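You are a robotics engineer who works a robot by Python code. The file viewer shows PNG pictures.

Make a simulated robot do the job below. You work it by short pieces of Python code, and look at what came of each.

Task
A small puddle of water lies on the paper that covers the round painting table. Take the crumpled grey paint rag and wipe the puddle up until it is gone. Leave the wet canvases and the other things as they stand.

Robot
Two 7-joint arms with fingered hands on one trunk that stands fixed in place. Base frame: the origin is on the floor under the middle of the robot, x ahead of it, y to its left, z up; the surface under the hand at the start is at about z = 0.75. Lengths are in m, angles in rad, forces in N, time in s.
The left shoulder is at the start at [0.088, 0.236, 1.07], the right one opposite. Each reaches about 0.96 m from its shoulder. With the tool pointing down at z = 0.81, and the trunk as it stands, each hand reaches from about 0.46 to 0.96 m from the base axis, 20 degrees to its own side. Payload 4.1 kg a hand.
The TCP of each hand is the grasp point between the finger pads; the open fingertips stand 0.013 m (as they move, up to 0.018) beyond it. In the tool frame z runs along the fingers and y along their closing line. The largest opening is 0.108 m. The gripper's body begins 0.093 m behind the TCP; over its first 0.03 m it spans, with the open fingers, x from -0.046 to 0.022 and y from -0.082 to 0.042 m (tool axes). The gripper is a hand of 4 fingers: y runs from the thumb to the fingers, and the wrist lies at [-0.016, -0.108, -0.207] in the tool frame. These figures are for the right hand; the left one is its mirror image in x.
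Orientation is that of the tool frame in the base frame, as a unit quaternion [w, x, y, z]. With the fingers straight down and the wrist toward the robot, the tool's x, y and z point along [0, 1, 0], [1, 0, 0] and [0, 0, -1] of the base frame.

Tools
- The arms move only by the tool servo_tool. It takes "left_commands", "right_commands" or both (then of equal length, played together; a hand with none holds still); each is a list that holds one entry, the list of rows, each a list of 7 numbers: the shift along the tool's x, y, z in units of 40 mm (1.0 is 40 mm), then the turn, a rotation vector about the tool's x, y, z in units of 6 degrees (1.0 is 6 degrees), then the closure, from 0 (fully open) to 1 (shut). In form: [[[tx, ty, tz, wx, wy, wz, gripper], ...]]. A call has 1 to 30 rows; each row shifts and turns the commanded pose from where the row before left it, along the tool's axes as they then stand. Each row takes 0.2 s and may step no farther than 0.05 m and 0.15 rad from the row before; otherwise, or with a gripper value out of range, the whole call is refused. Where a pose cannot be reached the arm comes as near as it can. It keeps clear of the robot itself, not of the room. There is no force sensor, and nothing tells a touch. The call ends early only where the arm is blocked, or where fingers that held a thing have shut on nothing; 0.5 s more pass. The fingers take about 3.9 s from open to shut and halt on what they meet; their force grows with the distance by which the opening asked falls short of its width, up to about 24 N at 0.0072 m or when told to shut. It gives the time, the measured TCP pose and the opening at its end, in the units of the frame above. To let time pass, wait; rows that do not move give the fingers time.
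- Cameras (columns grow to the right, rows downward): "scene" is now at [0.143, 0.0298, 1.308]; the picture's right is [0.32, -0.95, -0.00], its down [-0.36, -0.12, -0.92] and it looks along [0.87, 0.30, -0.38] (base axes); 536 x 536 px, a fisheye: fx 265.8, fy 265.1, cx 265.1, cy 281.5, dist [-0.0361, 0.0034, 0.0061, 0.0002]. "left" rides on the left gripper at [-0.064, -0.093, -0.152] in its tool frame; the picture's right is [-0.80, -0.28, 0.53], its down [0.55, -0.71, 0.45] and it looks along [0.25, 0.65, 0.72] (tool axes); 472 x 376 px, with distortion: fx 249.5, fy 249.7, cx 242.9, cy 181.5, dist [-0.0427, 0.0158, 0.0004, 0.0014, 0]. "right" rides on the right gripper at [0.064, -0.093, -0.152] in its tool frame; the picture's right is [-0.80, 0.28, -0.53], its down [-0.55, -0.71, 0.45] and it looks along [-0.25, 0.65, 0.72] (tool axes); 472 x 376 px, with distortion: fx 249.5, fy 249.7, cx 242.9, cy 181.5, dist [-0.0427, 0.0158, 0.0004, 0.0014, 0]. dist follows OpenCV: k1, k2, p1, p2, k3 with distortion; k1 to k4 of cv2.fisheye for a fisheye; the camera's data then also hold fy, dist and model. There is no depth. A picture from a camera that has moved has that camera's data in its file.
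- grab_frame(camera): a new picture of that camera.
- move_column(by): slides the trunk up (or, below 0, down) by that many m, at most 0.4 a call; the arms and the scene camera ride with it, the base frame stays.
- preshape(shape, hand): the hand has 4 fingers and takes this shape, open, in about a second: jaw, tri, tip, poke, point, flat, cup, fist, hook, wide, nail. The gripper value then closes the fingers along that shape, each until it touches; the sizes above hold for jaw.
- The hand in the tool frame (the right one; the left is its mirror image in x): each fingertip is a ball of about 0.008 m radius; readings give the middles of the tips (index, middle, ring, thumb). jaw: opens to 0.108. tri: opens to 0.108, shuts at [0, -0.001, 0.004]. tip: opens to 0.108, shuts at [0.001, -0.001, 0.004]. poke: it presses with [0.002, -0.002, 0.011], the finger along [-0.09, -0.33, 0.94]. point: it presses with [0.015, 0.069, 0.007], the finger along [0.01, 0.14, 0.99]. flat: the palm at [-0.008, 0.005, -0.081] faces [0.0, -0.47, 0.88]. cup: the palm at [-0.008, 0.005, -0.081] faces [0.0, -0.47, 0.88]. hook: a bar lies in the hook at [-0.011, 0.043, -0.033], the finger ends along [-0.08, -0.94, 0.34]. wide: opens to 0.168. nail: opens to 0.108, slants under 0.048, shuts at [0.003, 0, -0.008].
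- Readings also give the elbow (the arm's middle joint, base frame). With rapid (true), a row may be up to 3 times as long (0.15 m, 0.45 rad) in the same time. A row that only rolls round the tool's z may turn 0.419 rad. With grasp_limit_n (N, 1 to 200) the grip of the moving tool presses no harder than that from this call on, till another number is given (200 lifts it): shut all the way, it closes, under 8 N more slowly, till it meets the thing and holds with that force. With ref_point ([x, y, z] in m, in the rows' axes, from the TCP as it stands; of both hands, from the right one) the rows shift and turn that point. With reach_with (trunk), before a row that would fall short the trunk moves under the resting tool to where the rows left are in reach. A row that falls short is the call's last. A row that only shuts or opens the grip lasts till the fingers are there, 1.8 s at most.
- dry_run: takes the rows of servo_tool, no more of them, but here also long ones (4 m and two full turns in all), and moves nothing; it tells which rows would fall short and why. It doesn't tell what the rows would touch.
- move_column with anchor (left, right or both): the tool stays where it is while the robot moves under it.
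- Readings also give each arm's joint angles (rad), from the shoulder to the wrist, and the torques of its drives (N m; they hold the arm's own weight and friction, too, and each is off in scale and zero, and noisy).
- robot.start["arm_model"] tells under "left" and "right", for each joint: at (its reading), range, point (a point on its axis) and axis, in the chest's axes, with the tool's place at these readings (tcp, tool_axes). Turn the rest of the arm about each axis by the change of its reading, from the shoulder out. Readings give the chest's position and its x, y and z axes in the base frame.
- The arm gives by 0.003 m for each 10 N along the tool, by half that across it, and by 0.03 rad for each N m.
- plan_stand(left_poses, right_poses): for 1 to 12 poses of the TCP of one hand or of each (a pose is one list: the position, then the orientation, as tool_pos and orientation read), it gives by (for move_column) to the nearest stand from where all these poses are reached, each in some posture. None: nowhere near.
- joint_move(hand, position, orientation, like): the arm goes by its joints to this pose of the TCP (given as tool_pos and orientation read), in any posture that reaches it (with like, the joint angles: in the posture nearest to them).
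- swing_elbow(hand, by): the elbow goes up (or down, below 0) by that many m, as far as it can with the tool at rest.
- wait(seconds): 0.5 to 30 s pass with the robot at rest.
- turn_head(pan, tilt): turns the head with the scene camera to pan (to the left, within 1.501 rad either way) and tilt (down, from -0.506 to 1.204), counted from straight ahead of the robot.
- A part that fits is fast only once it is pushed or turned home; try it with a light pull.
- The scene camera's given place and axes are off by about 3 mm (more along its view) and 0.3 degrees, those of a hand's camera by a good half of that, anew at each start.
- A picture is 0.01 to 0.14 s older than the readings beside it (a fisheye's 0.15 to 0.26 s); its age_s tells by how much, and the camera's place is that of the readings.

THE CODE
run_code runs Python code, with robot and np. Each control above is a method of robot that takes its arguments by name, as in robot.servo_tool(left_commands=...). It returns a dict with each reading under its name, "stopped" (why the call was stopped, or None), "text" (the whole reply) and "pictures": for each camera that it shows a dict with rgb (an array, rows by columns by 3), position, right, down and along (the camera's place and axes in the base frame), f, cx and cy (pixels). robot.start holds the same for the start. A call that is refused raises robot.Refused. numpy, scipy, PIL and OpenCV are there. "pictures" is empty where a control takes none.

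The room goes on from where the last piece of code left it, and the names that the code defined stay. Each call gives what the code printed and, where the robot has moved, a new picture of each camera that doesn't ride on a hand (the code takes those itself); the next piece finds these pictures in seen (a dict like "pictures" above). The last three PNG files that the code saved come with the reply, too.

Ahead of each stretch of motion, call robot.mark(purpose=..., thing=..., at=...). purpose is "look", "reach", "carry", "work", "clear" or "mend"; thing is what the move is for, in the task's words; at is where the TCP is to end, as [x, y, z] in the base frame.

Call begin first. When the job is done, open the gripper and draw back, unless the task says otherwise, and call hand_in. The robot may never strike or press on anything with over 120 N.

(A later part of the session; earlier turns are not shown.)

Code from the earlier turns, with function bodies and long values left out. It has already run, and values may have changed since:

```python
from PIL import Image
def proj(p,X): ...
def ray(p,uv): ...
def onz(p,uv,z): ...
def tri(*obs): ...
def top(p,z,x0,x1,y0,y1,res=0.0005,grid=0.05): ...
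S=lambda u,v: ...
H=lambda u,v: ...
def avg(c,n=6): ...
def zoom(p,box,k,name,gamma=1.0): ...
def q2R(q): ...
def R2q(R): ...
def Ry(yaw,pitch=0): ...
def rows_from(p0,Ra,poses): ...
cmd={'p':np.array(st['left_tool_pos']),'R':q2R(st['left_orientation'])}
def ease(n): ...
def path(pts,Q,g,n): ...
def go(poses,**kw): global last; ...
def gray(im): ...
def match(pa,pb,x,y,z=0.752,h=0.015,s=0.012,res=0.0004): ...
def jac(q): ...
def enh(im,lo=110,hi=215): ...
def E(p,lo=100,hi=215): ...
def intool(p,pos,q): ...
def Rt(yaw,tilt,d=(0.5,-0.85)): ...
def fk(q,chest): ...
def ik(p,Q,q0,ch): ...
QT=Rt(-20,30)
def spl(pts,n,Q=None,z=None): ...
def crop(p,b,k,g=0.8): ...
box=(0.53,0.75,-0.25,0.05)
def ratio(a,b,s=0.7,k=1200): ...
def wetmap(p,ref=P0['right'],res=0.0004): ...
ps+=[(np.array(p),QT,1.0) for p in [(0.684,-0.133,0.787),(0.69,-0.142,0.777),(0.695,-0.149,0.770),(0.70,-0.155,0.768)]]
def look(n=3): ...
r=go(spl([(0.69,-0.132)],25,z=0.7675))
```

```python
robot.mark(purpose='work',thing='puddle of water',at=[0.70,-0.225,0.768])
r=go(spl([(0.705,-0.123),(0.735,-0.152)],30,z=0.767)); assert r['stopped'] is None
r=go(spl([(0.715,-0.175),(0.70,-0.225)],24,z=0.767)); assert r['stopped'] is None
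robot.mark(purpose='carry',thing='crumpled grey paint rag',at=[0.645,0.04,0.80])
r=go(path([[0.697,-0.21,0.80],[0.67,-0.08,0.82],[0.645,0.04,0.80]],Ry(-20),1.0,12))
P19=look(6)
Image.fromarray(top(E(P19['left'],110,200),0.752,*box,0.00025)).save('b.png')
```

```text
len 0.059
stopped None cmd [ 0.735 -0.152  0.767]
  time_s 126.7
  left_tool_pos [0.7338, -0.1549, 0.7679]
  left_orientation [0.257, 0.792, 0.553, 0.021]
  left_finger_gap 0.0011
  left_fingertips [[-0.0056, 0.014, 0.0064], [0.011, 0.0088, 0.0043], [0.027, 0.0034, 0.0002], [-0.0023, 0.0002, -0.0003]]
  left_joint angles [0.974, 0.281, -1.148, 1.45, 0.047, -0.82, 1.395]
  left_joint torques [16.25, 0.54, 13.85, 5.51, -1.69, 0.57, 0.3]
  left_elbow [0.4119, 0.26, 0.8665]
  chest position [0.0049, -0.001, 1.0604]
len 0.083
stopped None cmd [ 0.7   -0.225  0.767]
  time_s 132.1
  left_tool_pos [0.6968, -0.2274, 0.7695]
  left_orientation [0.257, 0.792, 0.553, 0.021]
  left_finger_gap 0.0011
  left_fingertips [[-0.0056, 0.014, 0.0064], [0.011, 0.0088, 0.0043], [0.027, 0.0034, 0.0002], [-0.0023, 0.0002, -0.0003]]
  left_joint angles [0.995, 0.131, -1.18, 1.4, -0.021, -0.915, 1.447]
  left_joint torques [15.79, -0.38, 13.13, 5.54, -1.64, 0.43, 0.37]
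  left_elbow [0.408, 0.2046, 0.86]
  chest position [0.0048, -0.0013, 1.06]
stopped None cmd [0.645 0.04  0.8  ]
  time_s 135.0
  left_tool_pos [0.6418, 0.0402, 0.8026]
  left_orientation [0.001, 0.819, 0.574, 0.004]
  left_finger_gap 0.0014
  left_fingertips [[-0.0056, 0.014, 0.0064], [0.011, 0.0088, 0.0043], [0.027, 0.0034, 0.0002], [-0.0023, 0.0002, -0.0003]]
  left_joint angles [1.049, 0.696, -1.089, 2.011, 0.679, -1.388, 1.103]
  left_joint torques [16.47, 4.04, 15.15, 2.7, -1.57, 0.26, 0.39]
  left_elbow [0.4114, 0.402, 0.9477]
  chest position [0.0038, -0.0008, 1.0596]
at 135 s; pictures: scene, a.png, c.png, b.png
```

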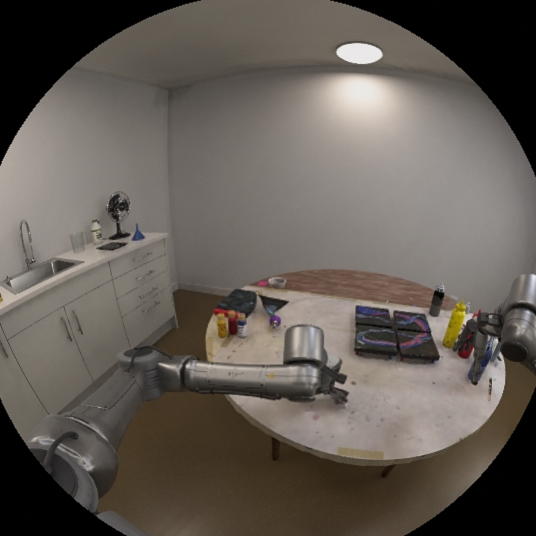

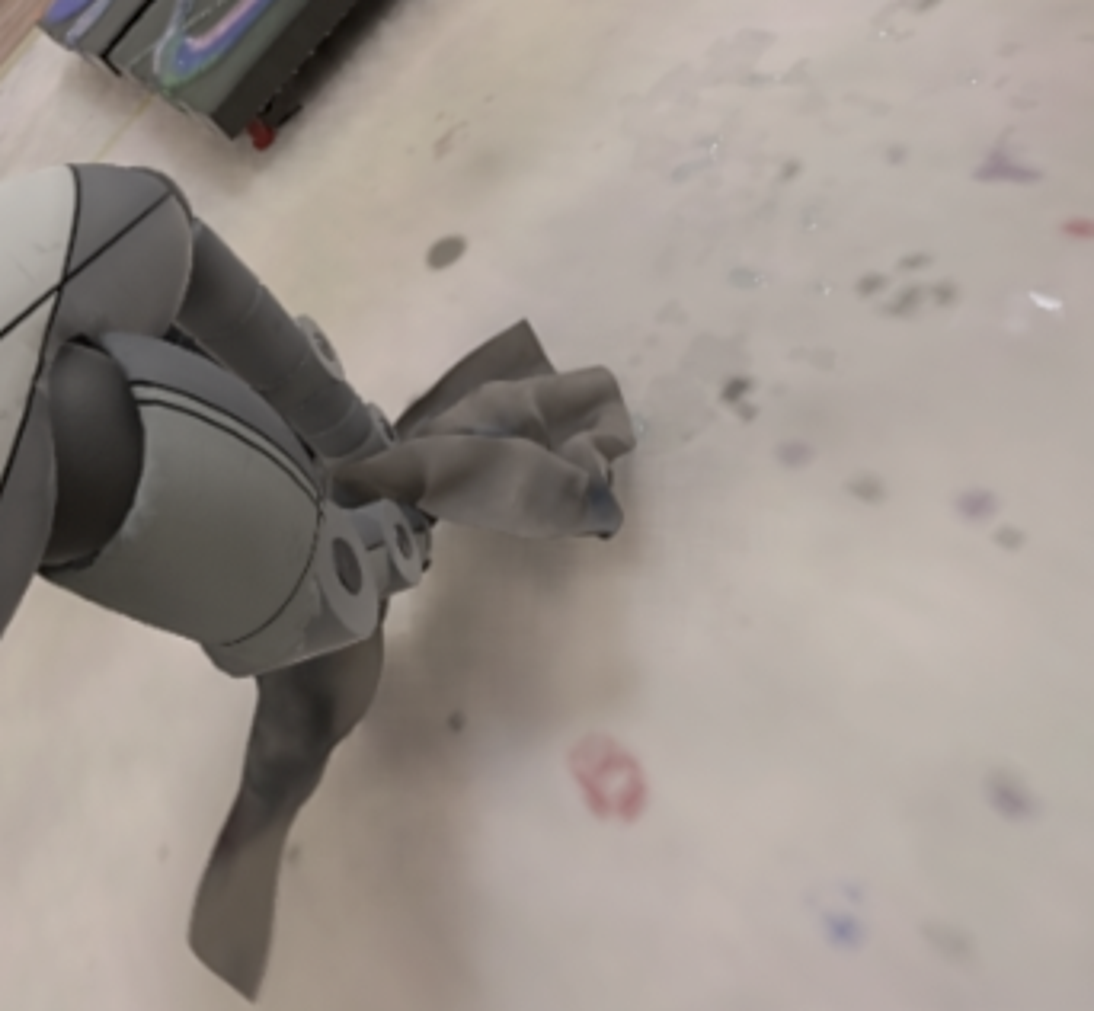

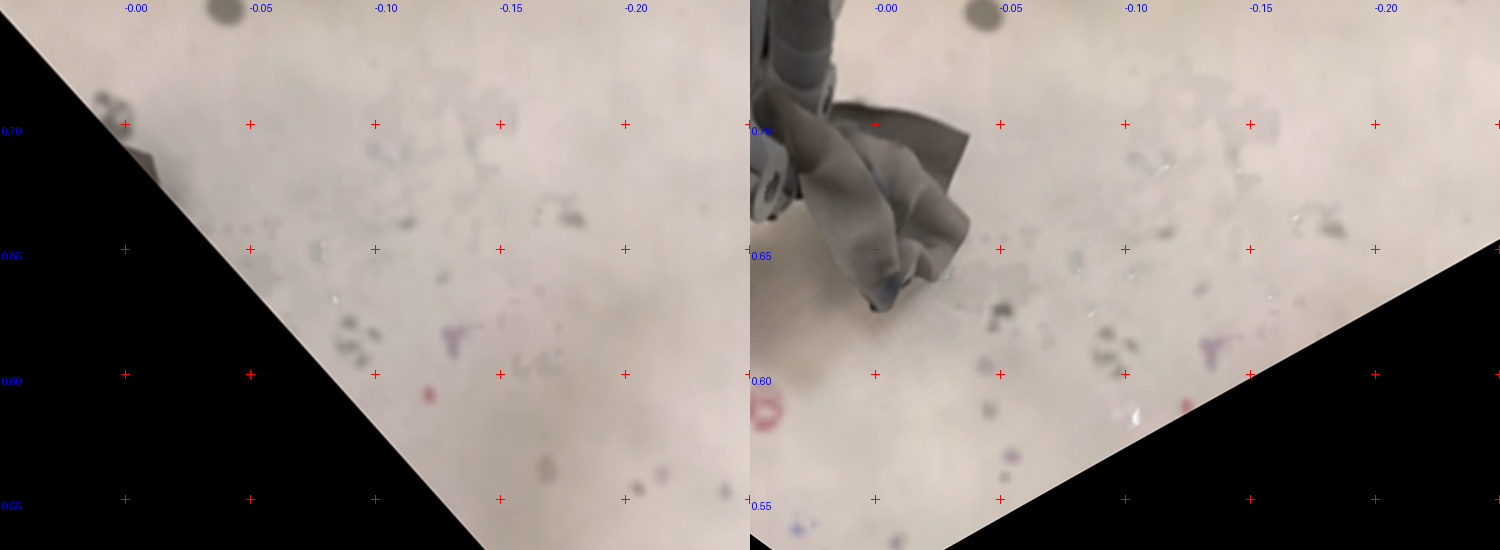

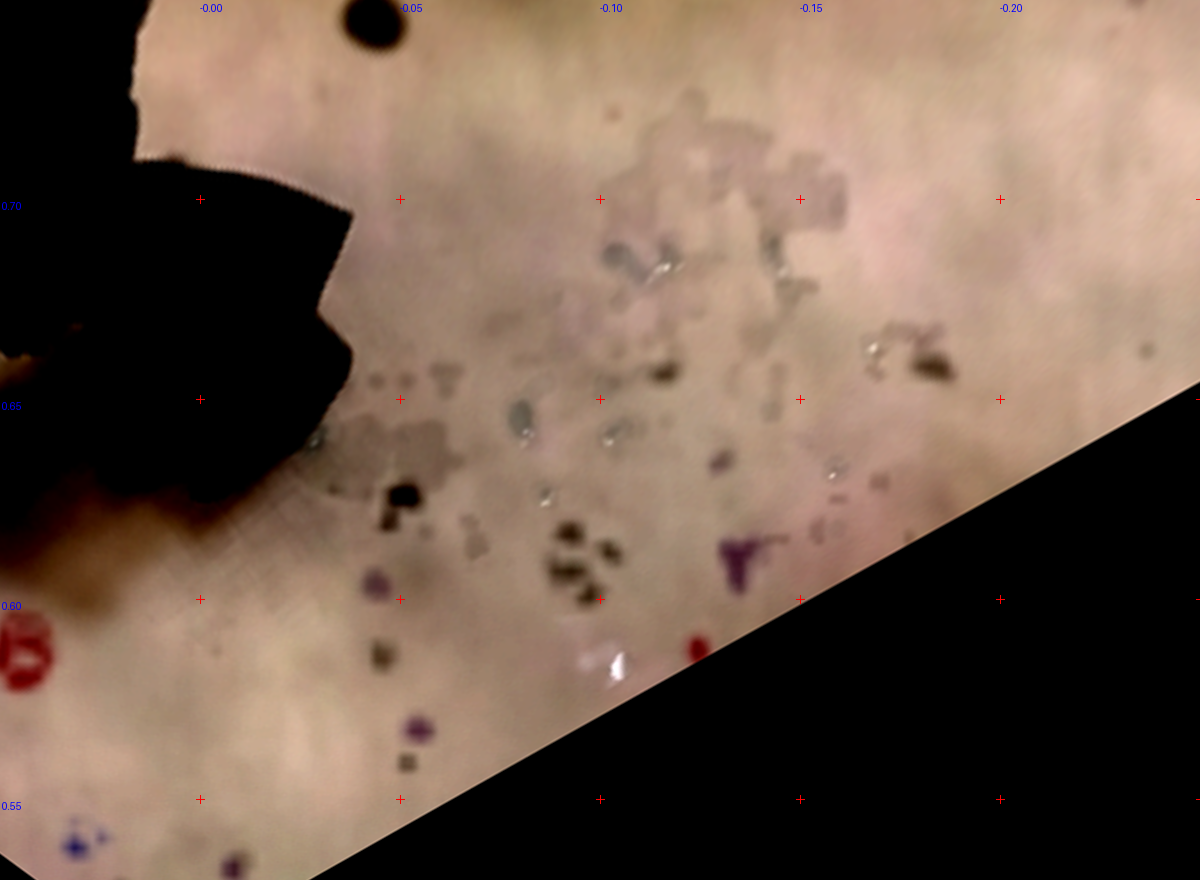

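```python
robot.mark(purpose='work',thing='puddle of water',at=[0.615,-0.03,0.765])
ps=path([[0.625,0.018,0.7645]],Ry(-20),1.0,4)
keep=dict(cmd);cmd['p']=ps[-1][0]
ps+=spl([(0.62,-0.015),(0.625,-0.05),(0.662,-0.066),(0.662,-0.11),(0.615,-0.125),(0.572,-0.11),(0.567,-0.055),(0.615,-0.03)],116,z=0.764);cmd.update(keep)
for i in range(4):
    r=go(ps[30*i:30*i+30]); assert r['stopped'] is None
robot.mark(purpose='carry',thing='crumpled grey paint rag',at=[0.635,0.05,0.82])
r=go(path([[0.618,-0.015,0.79],[0.635,0.05,0.82]],Ry(-20),1.0,6))
P20=look(6)
Image.fromarray(top(E(P20['left'],110,200),0.752,*box,0.00025)).save('b.png')
```

```text
len 0.357
stopped None cmd [ 0.6336 -0.0551  0.764 ]
  time_s 142.0
  left_tool_pos [0.6304, -0.0555, 0.7656]
  left_orientation [0.0, 0.819, 0.574, 0.003]
  left_finger_gap 0.0014
  left_fingertips [[-0.0056, 0.014, 0.0064], [0.011, 0.0088, 0.0043], [0.027, 0.0034, 0.0002], [-0.0023, 0.0002, -0.0003]]
  left_joint angles [1.073, 0.463, -1.18, 1.869, 0.562, -1.422, 1.19]
  left_joint torques [15.94, 2.37, 15.0, 4.01, -1.84, 0.45, 0.27]
  left_elbow [0.433, 0.3215, 0.9167]
  chest position [0.0051, -0.0018, 1.0599]
stopped None cmd [ 0.6503 -0.1185  0.764 ]
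  time_s 148.5
  left_tool_pos [0.6462, -0.1183, 0.7651]
  left_orientation [0.001, 0.819, 0.574, 0.004]
  left_finger_gap 0.0014
  left_fingertips [[-0.0056, 0.014, 0.0064], [0.011, 0.0088, 0.0043], [0.027, 0.0034, 0.0002], [-0.0023, 0.0002, -0.0003]]
  left_joint angles [1.141, 0.311, -1.197, 1.684, 0.565, -1.4, 1.19]
  left_joint torques [16.53, 2.34, 15.12, 3.53, -1.81, 0.26, 0.14]
  left_elbow [0.4438, 0.2536, 0.9201]
  chest position [0.0048, -0.003, 1.0605]
stopped None cmd [ 0.5695 -0.0959  0.764 ]
  time_s 155.0
  left_tool_pos [0.5661, -0.0977, 0.765]
  left_orientation [0.0, 0.819, 0.574, -0.001]
  left_finger_gap 0.0014
  left_fingertips [[-0.0056, 0.014, 0.0064], [0.011, 0.0088, 0.0043], [0.027, 0.0034, 0.0002], [-0.0023, 0.0002, -0.0003]]
  left_joint angles [1.068, 0.375, -1.232, 1.972, 0.508, -1.559, 1.319]
  left_joint torques [15.54, 1.19, 14.43, 2.81, -1.8, 0.14, 0.37]
  left_elbow [0.4292, 0.2898, 0.904]
  chest position [0.0046, -0.0028, 1.0604]
stopped None cmd [ 0.615 -0.03   0.764]
  time_s 161.5
  left_tool_pos [0.6133, -0.0312, 0.7658]
  left_orientation [0.0, 0.819, 0.574, -0.001]
  left_finger_gap 0.0014
  left_fingertips [[-0.0056, 0.014, 0.0064], [0.011, 0.0088, 0.0043], [0.027, 0.0034, 0.0002], [-0.0023, 0.0002, -0.0003]]
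  left_joint angles [1.042, 0.527, -1.173, 1.963, 0.565, -1.442, 1.203]
  left_joint torques [15.24, 3.15, 14.86, 3.44, -1.93, 0.3, 0.34]
  left_elbow [0.4234, 0.3455, 0.9131]
  chest position [0.0058, -0.0011, 1.0599]
stopped None cmd [0.635 0.05  0.82 ]
  time_s 163.2
  left_tool_pos [0.6328, 0.048, 0.8226]
  left_orientation [0.0, 0.819, 0.574, -0.001]
  left_finger_gap 0.0014
  left_fingertips [[-0.0056, 0.014, 0.0064], [0.011, 0.0088, 0.0043], [0.027, 0.0034, 0.0002], [-0.0023, 0.0002, -0.0003]]
  left_joint angles [1.056, 0.726, -1.052, 2.061, 0.721, -1.424, 1.103]
  left_joint torques [16.25, 3.85, 15.69, 3.01, -1.69, 0.24, 0.25]
  left_elbow [0.4082, 0.4125, 0.9535]
  chest position [0.0045, -0.0009, 1.0611]
at 164 s; pictures: scene, a.png, c.png, b.png
```

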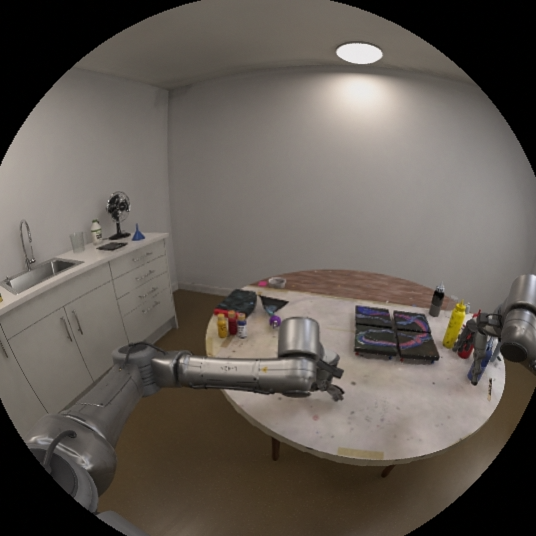

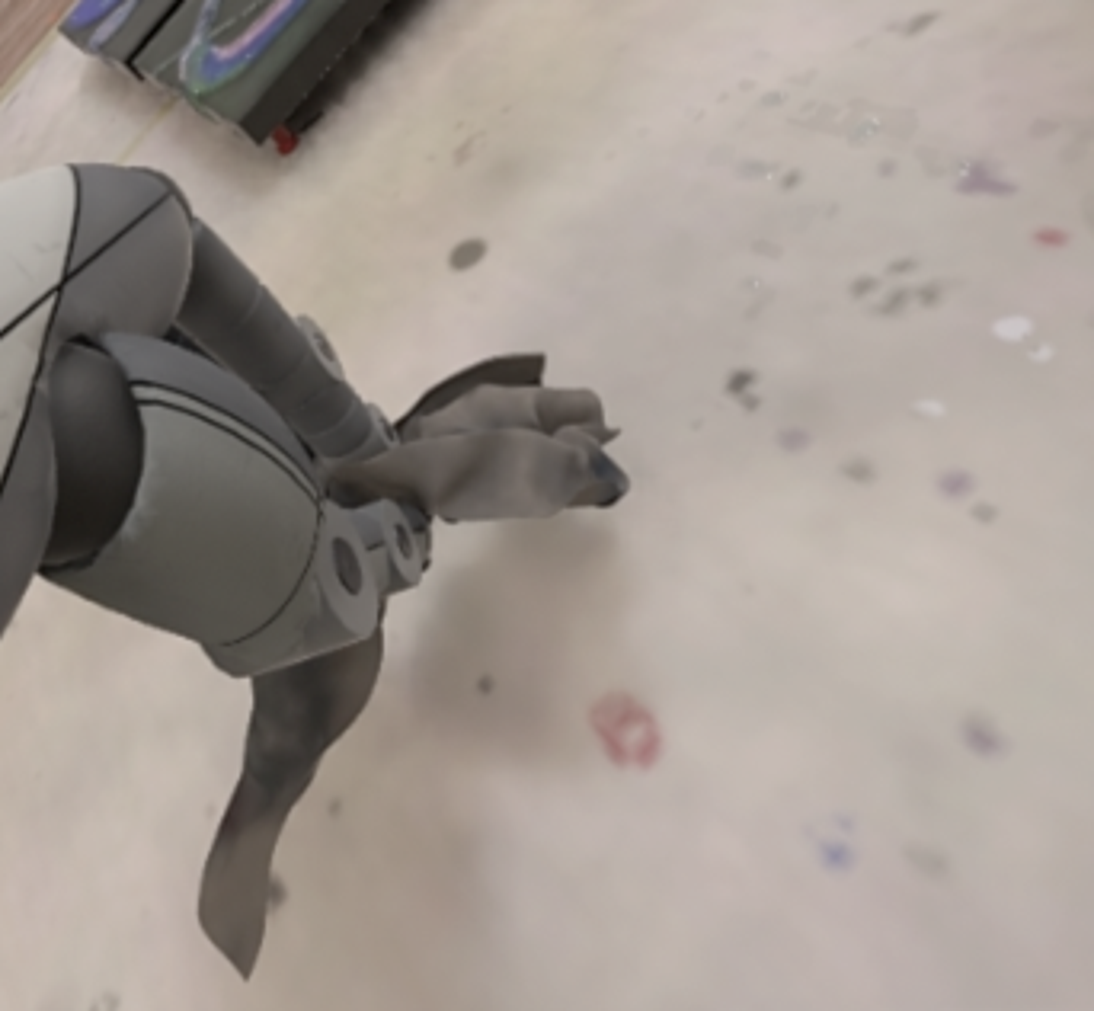

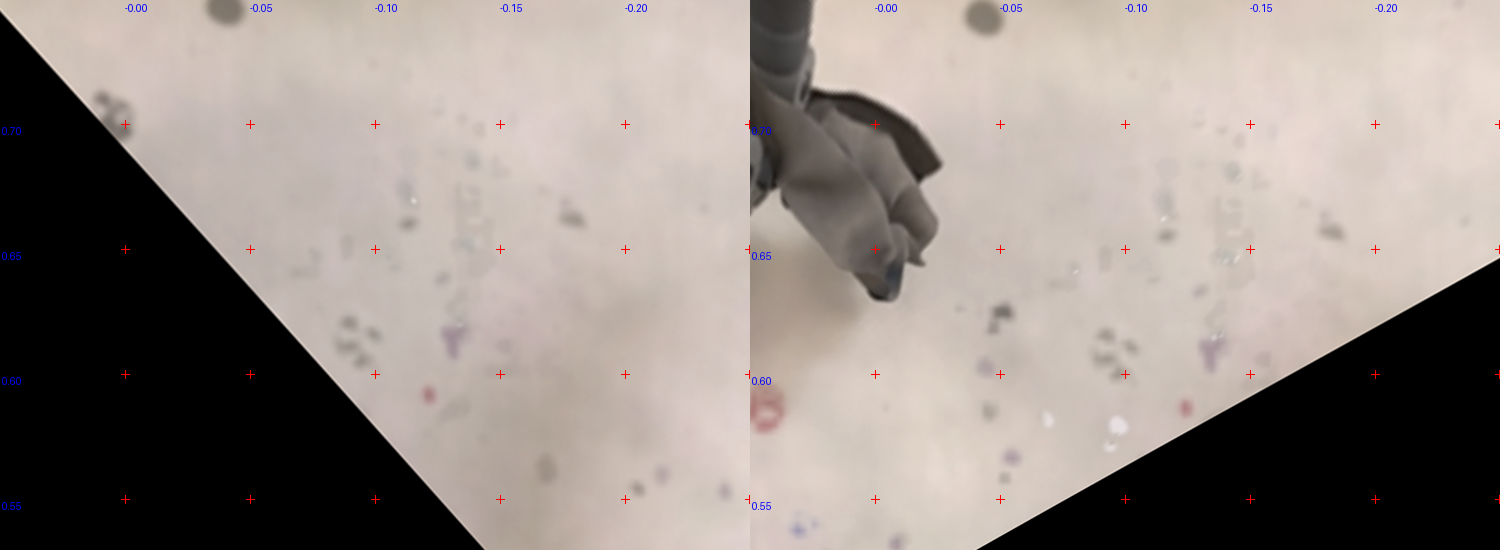

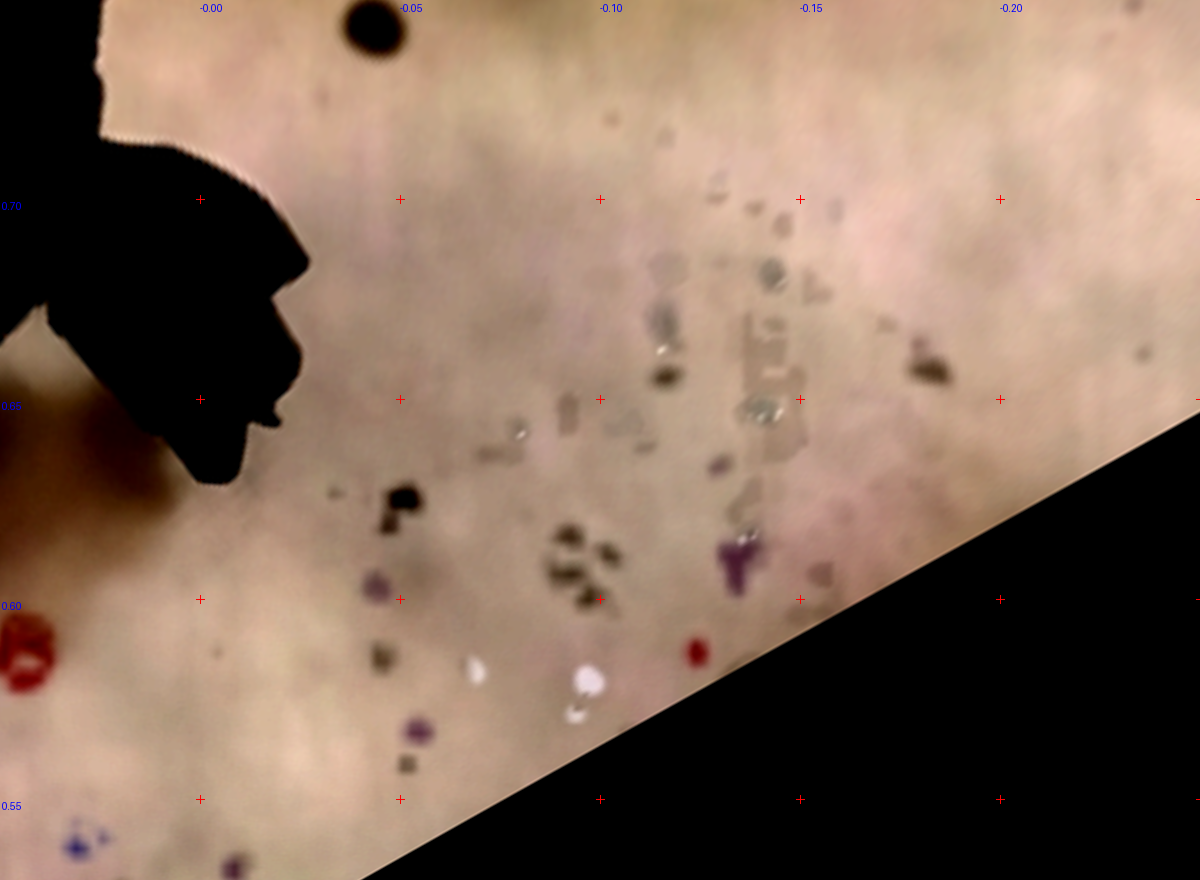

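```python
r=robot.wait(seconds=15)
P21={c:avg(c,6) for c in ['left','right']}
Image.fromarray(top(E(P21['left'],110,200),0.752,*box,0.00025)).save('a.png')
Image.fromarray(top(E(P21['right'],120,200),0.755,*box,0.00025)).save('b.png')
Image.fromarray(np.hstack([crop(p['left'],(320,50,472,210),5.5,1.0) for p in (P20,P21)])).save('c.png')
```

```text
at 179 s; pictures: scene, a.png, b.png, c.png
```

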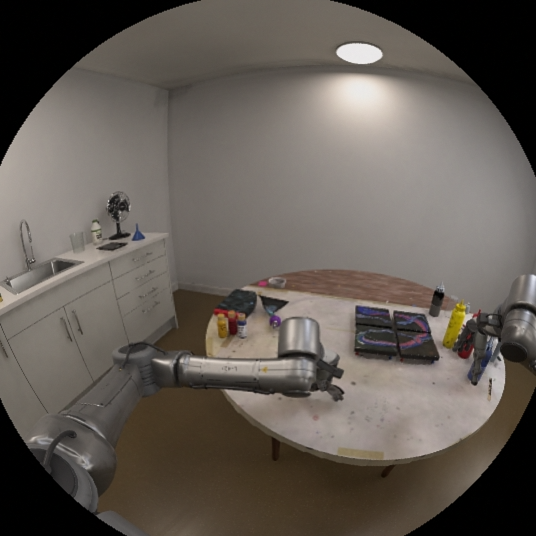

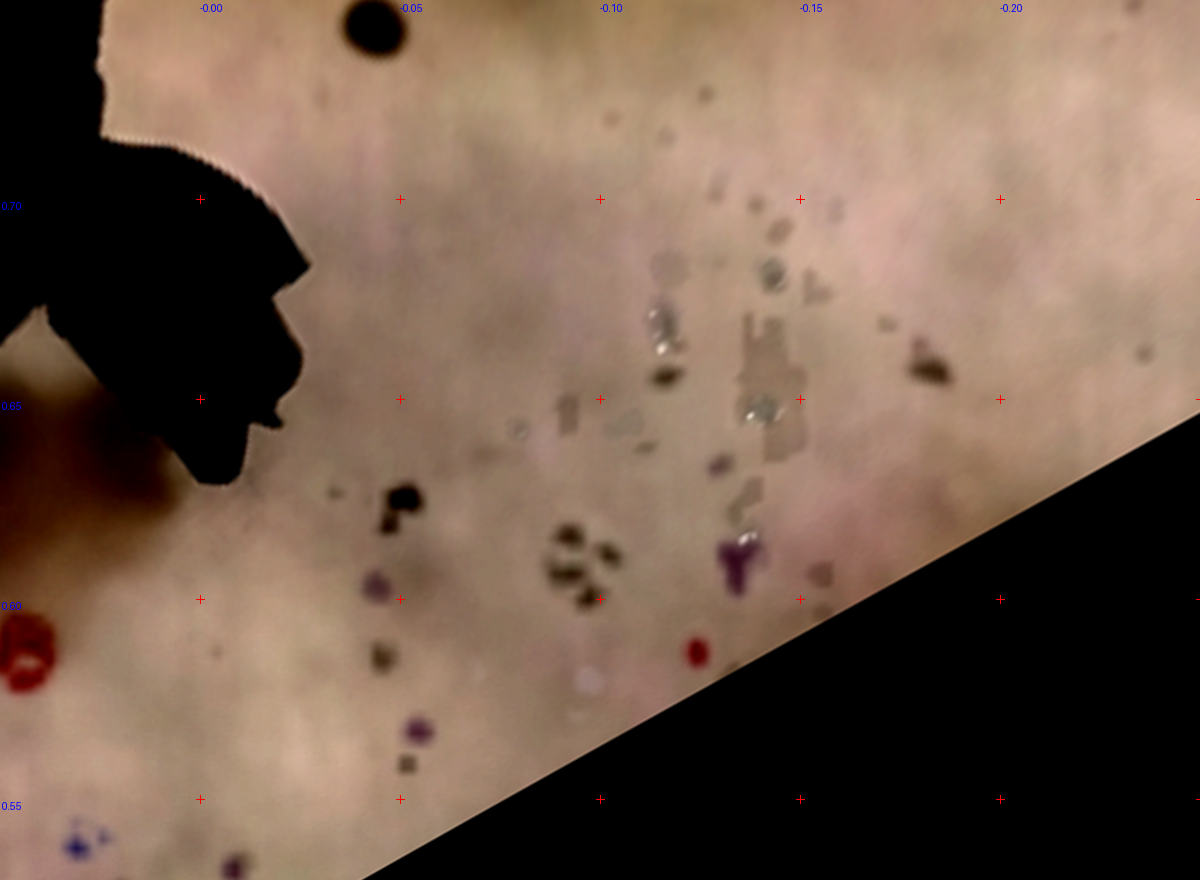

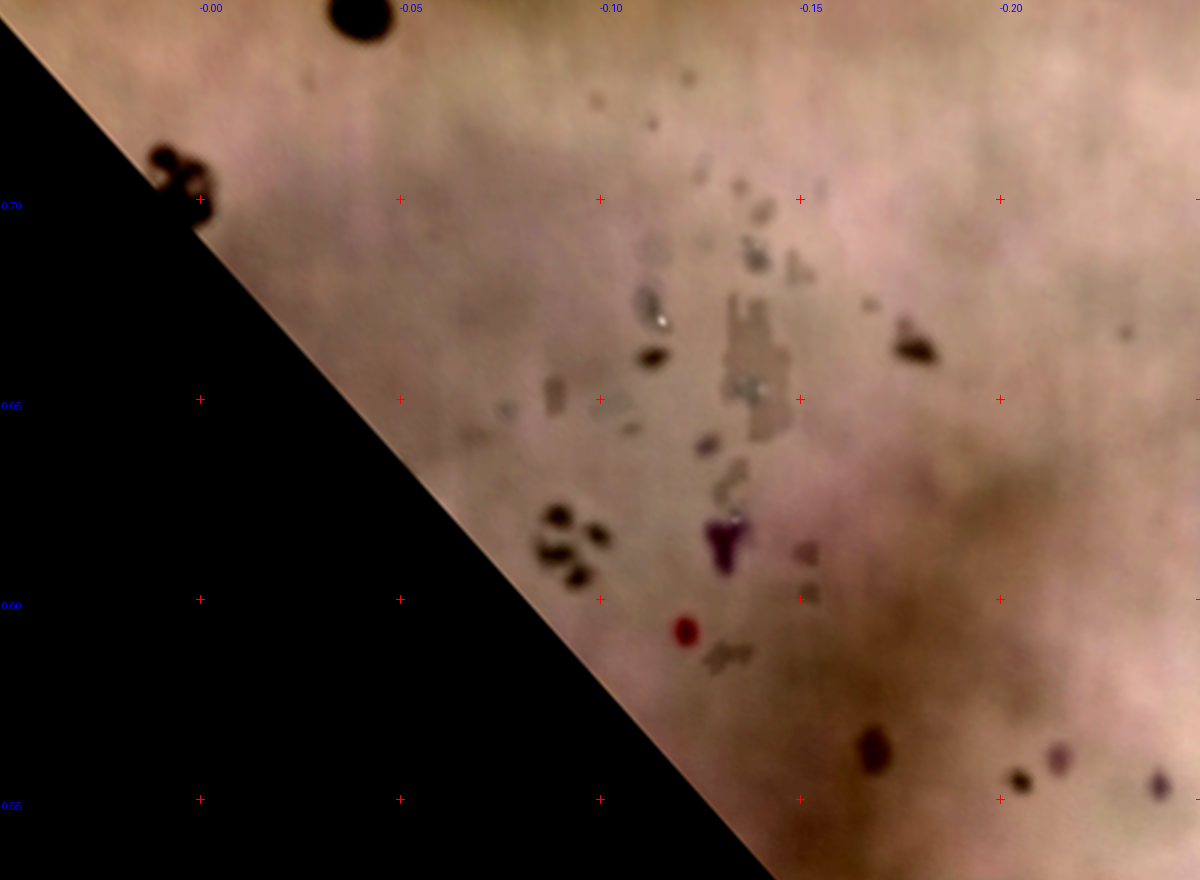

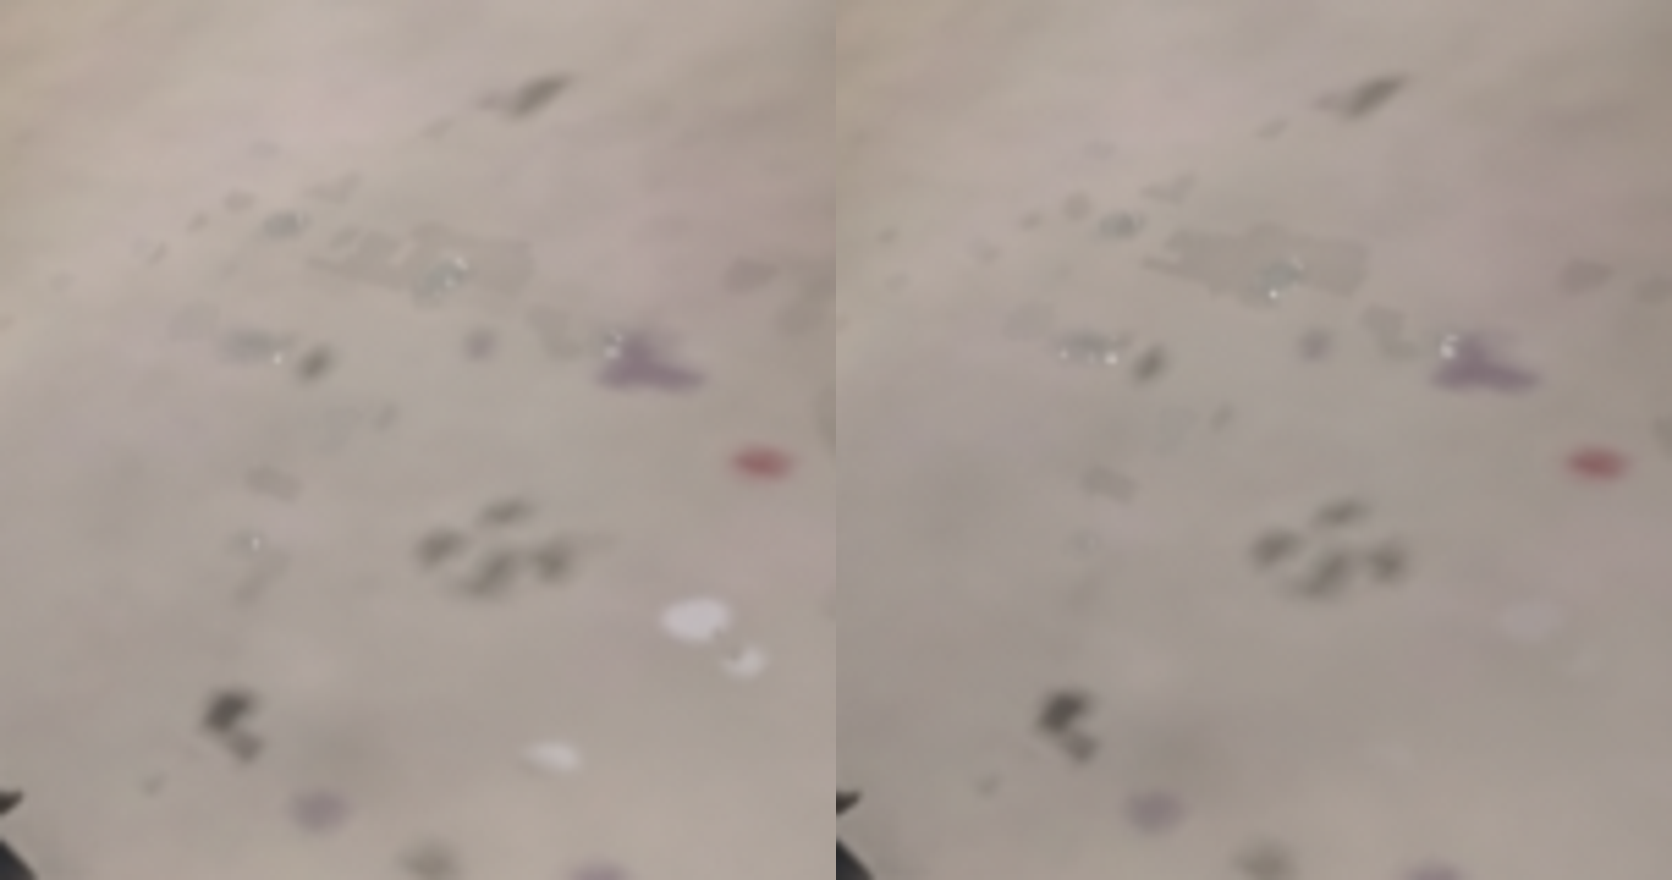

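```python
robot.mark(purpose='work',thing='puddle of water',at=[0.745,-0.18,0.767])
ps=path([[0.618,-0.14,0.80]],QT,1.0,8)
ps+=[(np.array(p),QT,1.0) for p in [(0.62,-0.155,0.788),(0.625,-0.165,0.777),(0.631,-0.171,0.769),(0.637,-0.174,0.7665)]]
keep=dict(cmd);cmd['p']=ps[-1][0];cmd['R']=QT
ps+=spl([(0.668,-0.179)],16,z=0.7665);cmd.update(keep)
r=go(ps)
P22=look()
```

```text
len 0.031
stopped None cmd [ 0.668  -0.179   0.7665]
  time_s 184.7
  left_tool_pos [0.6661, -0.1798, 0.7692]
  left_orientation [0.257, 0.792, 0.554, 0.023]
  left_finger_gap 0.0015
  left_fingertips [[-0.0056, 0.014, 0.0064], [0.011, 0.0088, 0.0043], [0.027, 0.0034, 0.0002], [-0.0023, 0.0002, -0.0003]]
  left_joint angles [0.908, 0.243, -1.171, 1.618, -0.047, -1.0, 1.426]
  left_joint torques [14.84, -0.93, 13.11, 4.96, -1.83, 0.49, 0.44]
  left_elbow [0.3965, 0.2543, 0.8407]
  chest position [0.0029, -0.0015, 1.0597]
at 185 s; pictures: scene, a.png, c.png
```

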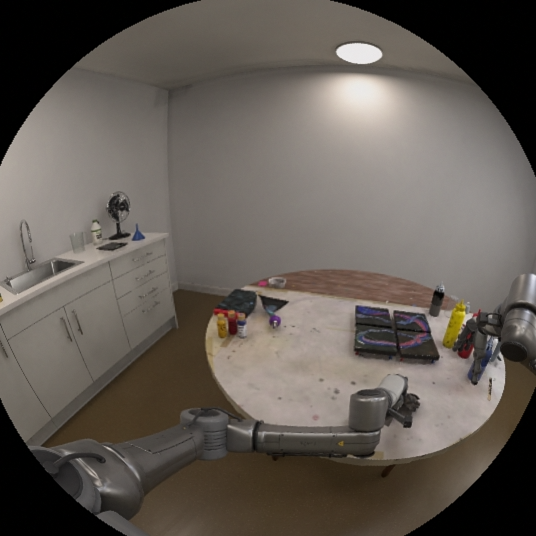

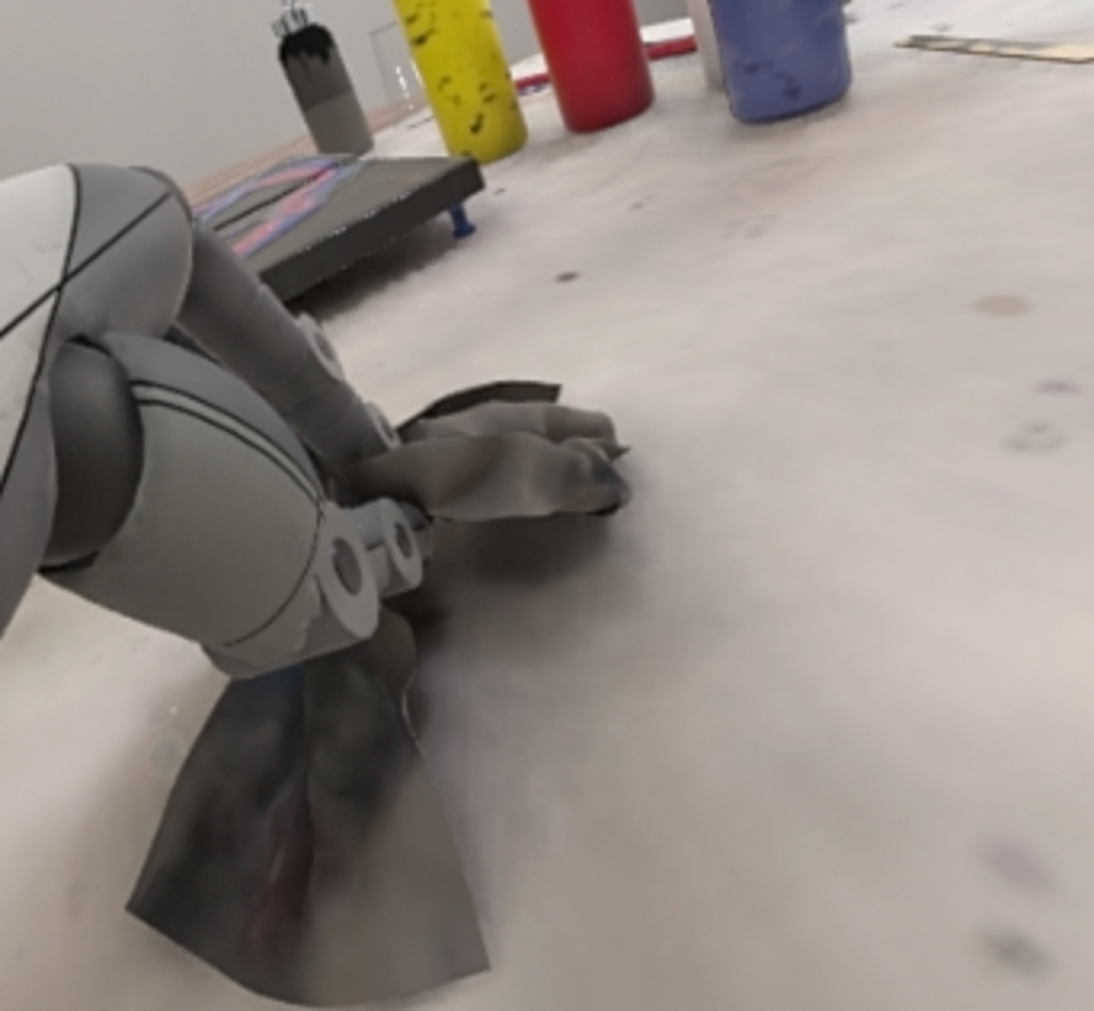

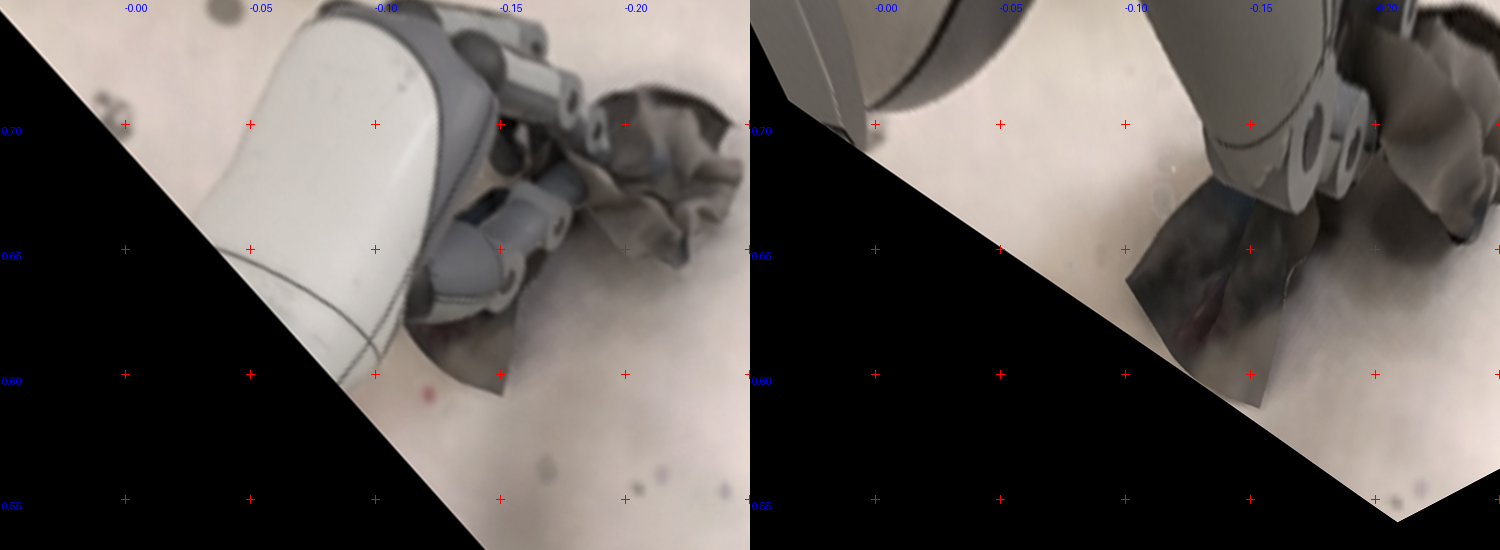

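```python
robot.mark(purpose='work',thing='puddle of water',at=[0.75,-0.192,0.766])
ps=spl([(0.697,-0.19),(0.718,-0.161),(0.732,-0.19),(0.75,-0.192)],60,z=0.766)
for i in range(2):
    r=go(ps[30*i:30*i+30]); assert r['stopped'] is None
robot.mark(purpose='carry',thing='crumpled grey paint rag',at=[0.785,0.178,0.77])
r=go(path([[0.748,-0.18,0.805],[0.752,-0.06,0.83],[0.762,0.04,0.83]],Ry(-15),1.0,12))
P23=look(6)
Image.fromarray(top(E(P23['right'],120,200),0.755,*box,0.00025)).save('b.png')
```

```text
len 0.117
stopped None cmd [ 0.7138 -0.1649  0.766 ]
  time_s 191.2
  left_tool_pos [0.7113, -0.164, 0.7684]
  left_orientation [0.257, 0.792, 0.554, 0.023]
  left_finger_gap 0.0015
  left_fingertips [[-0.0056, 0.014, 0.0064], [0.011, 0.0088, 0.0043], [0.027, 0.0034, 0.0002], [-0.0023, 0.0002, -0.0003]]
  left_joint angles [0.949, 0.262, -1.147, 1.504, 0.014, -0.885, 1.4]
  left_joint torques [16.03, 0.96, 13.68, 5.04, -1.59, 0.6, 0.23]
  left_elbow [0.4044, 0.2588, 0.8543]
  chest position [0.0031, -0.0014, 1.0594]
stopped None cmd [ 0.75  -0.192  0.766]
  time_s 197.8
  left_tool_pos [0.7487, -0.1921, 0.7669]
  left_orientation [0.257, 0.792, 0.554, 0.023]
  left_finger_gap 0.0015
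  left_fingertips [[-0.0056, 0.014, 0.0064], [0.011, 0.0088, 0.0043], [0.027, 0.0034, 0.0002], [-0.0023, 0.0002, -0.0003]]
  left_joint angles [1.019, 0.175, -1.14, 1.299, 0.047, -0.787, 1.388]
  left_joint torques [17.33, 0.42, 13.68, 4.6, -1.47, 0.59, 0.1]
  left_elbow [0.4172, 0.2173, 0.8701]
  chest position [0.0031, -0.0016, 1.0602]
stopped None cmd [0.762 0.04  0.83 ]
  time_s 200.7
  left_tool_pos [0.7611, 0.0395, 0.8302]
  left_orientation [0.001, 0.793, 0.609, 0.0]
  left_finger_gap 0.0013
  left_fingertips [[-0.0056, 0.014, 0.0064], [0.011, 0.0088, 0.0043], [0.027, 0.0034, 0.0002], [-0.0023, 0.0002, -0.0003]]
  left_joint angles [1.23, 0.604, -1.114, 1.583, 0.822, -1.243, 0.983]
  left_joint torques [18.05, 4.33, 14.98, 2.57, -1.62, 0.55, 0.37]
  left_elbow [0.4486, 0.3514, 0.9931]
  chest position [0.0051, -0.0004, 1.0606]
at 201 s; pictures: scene, a.png, c.png, b.png
```

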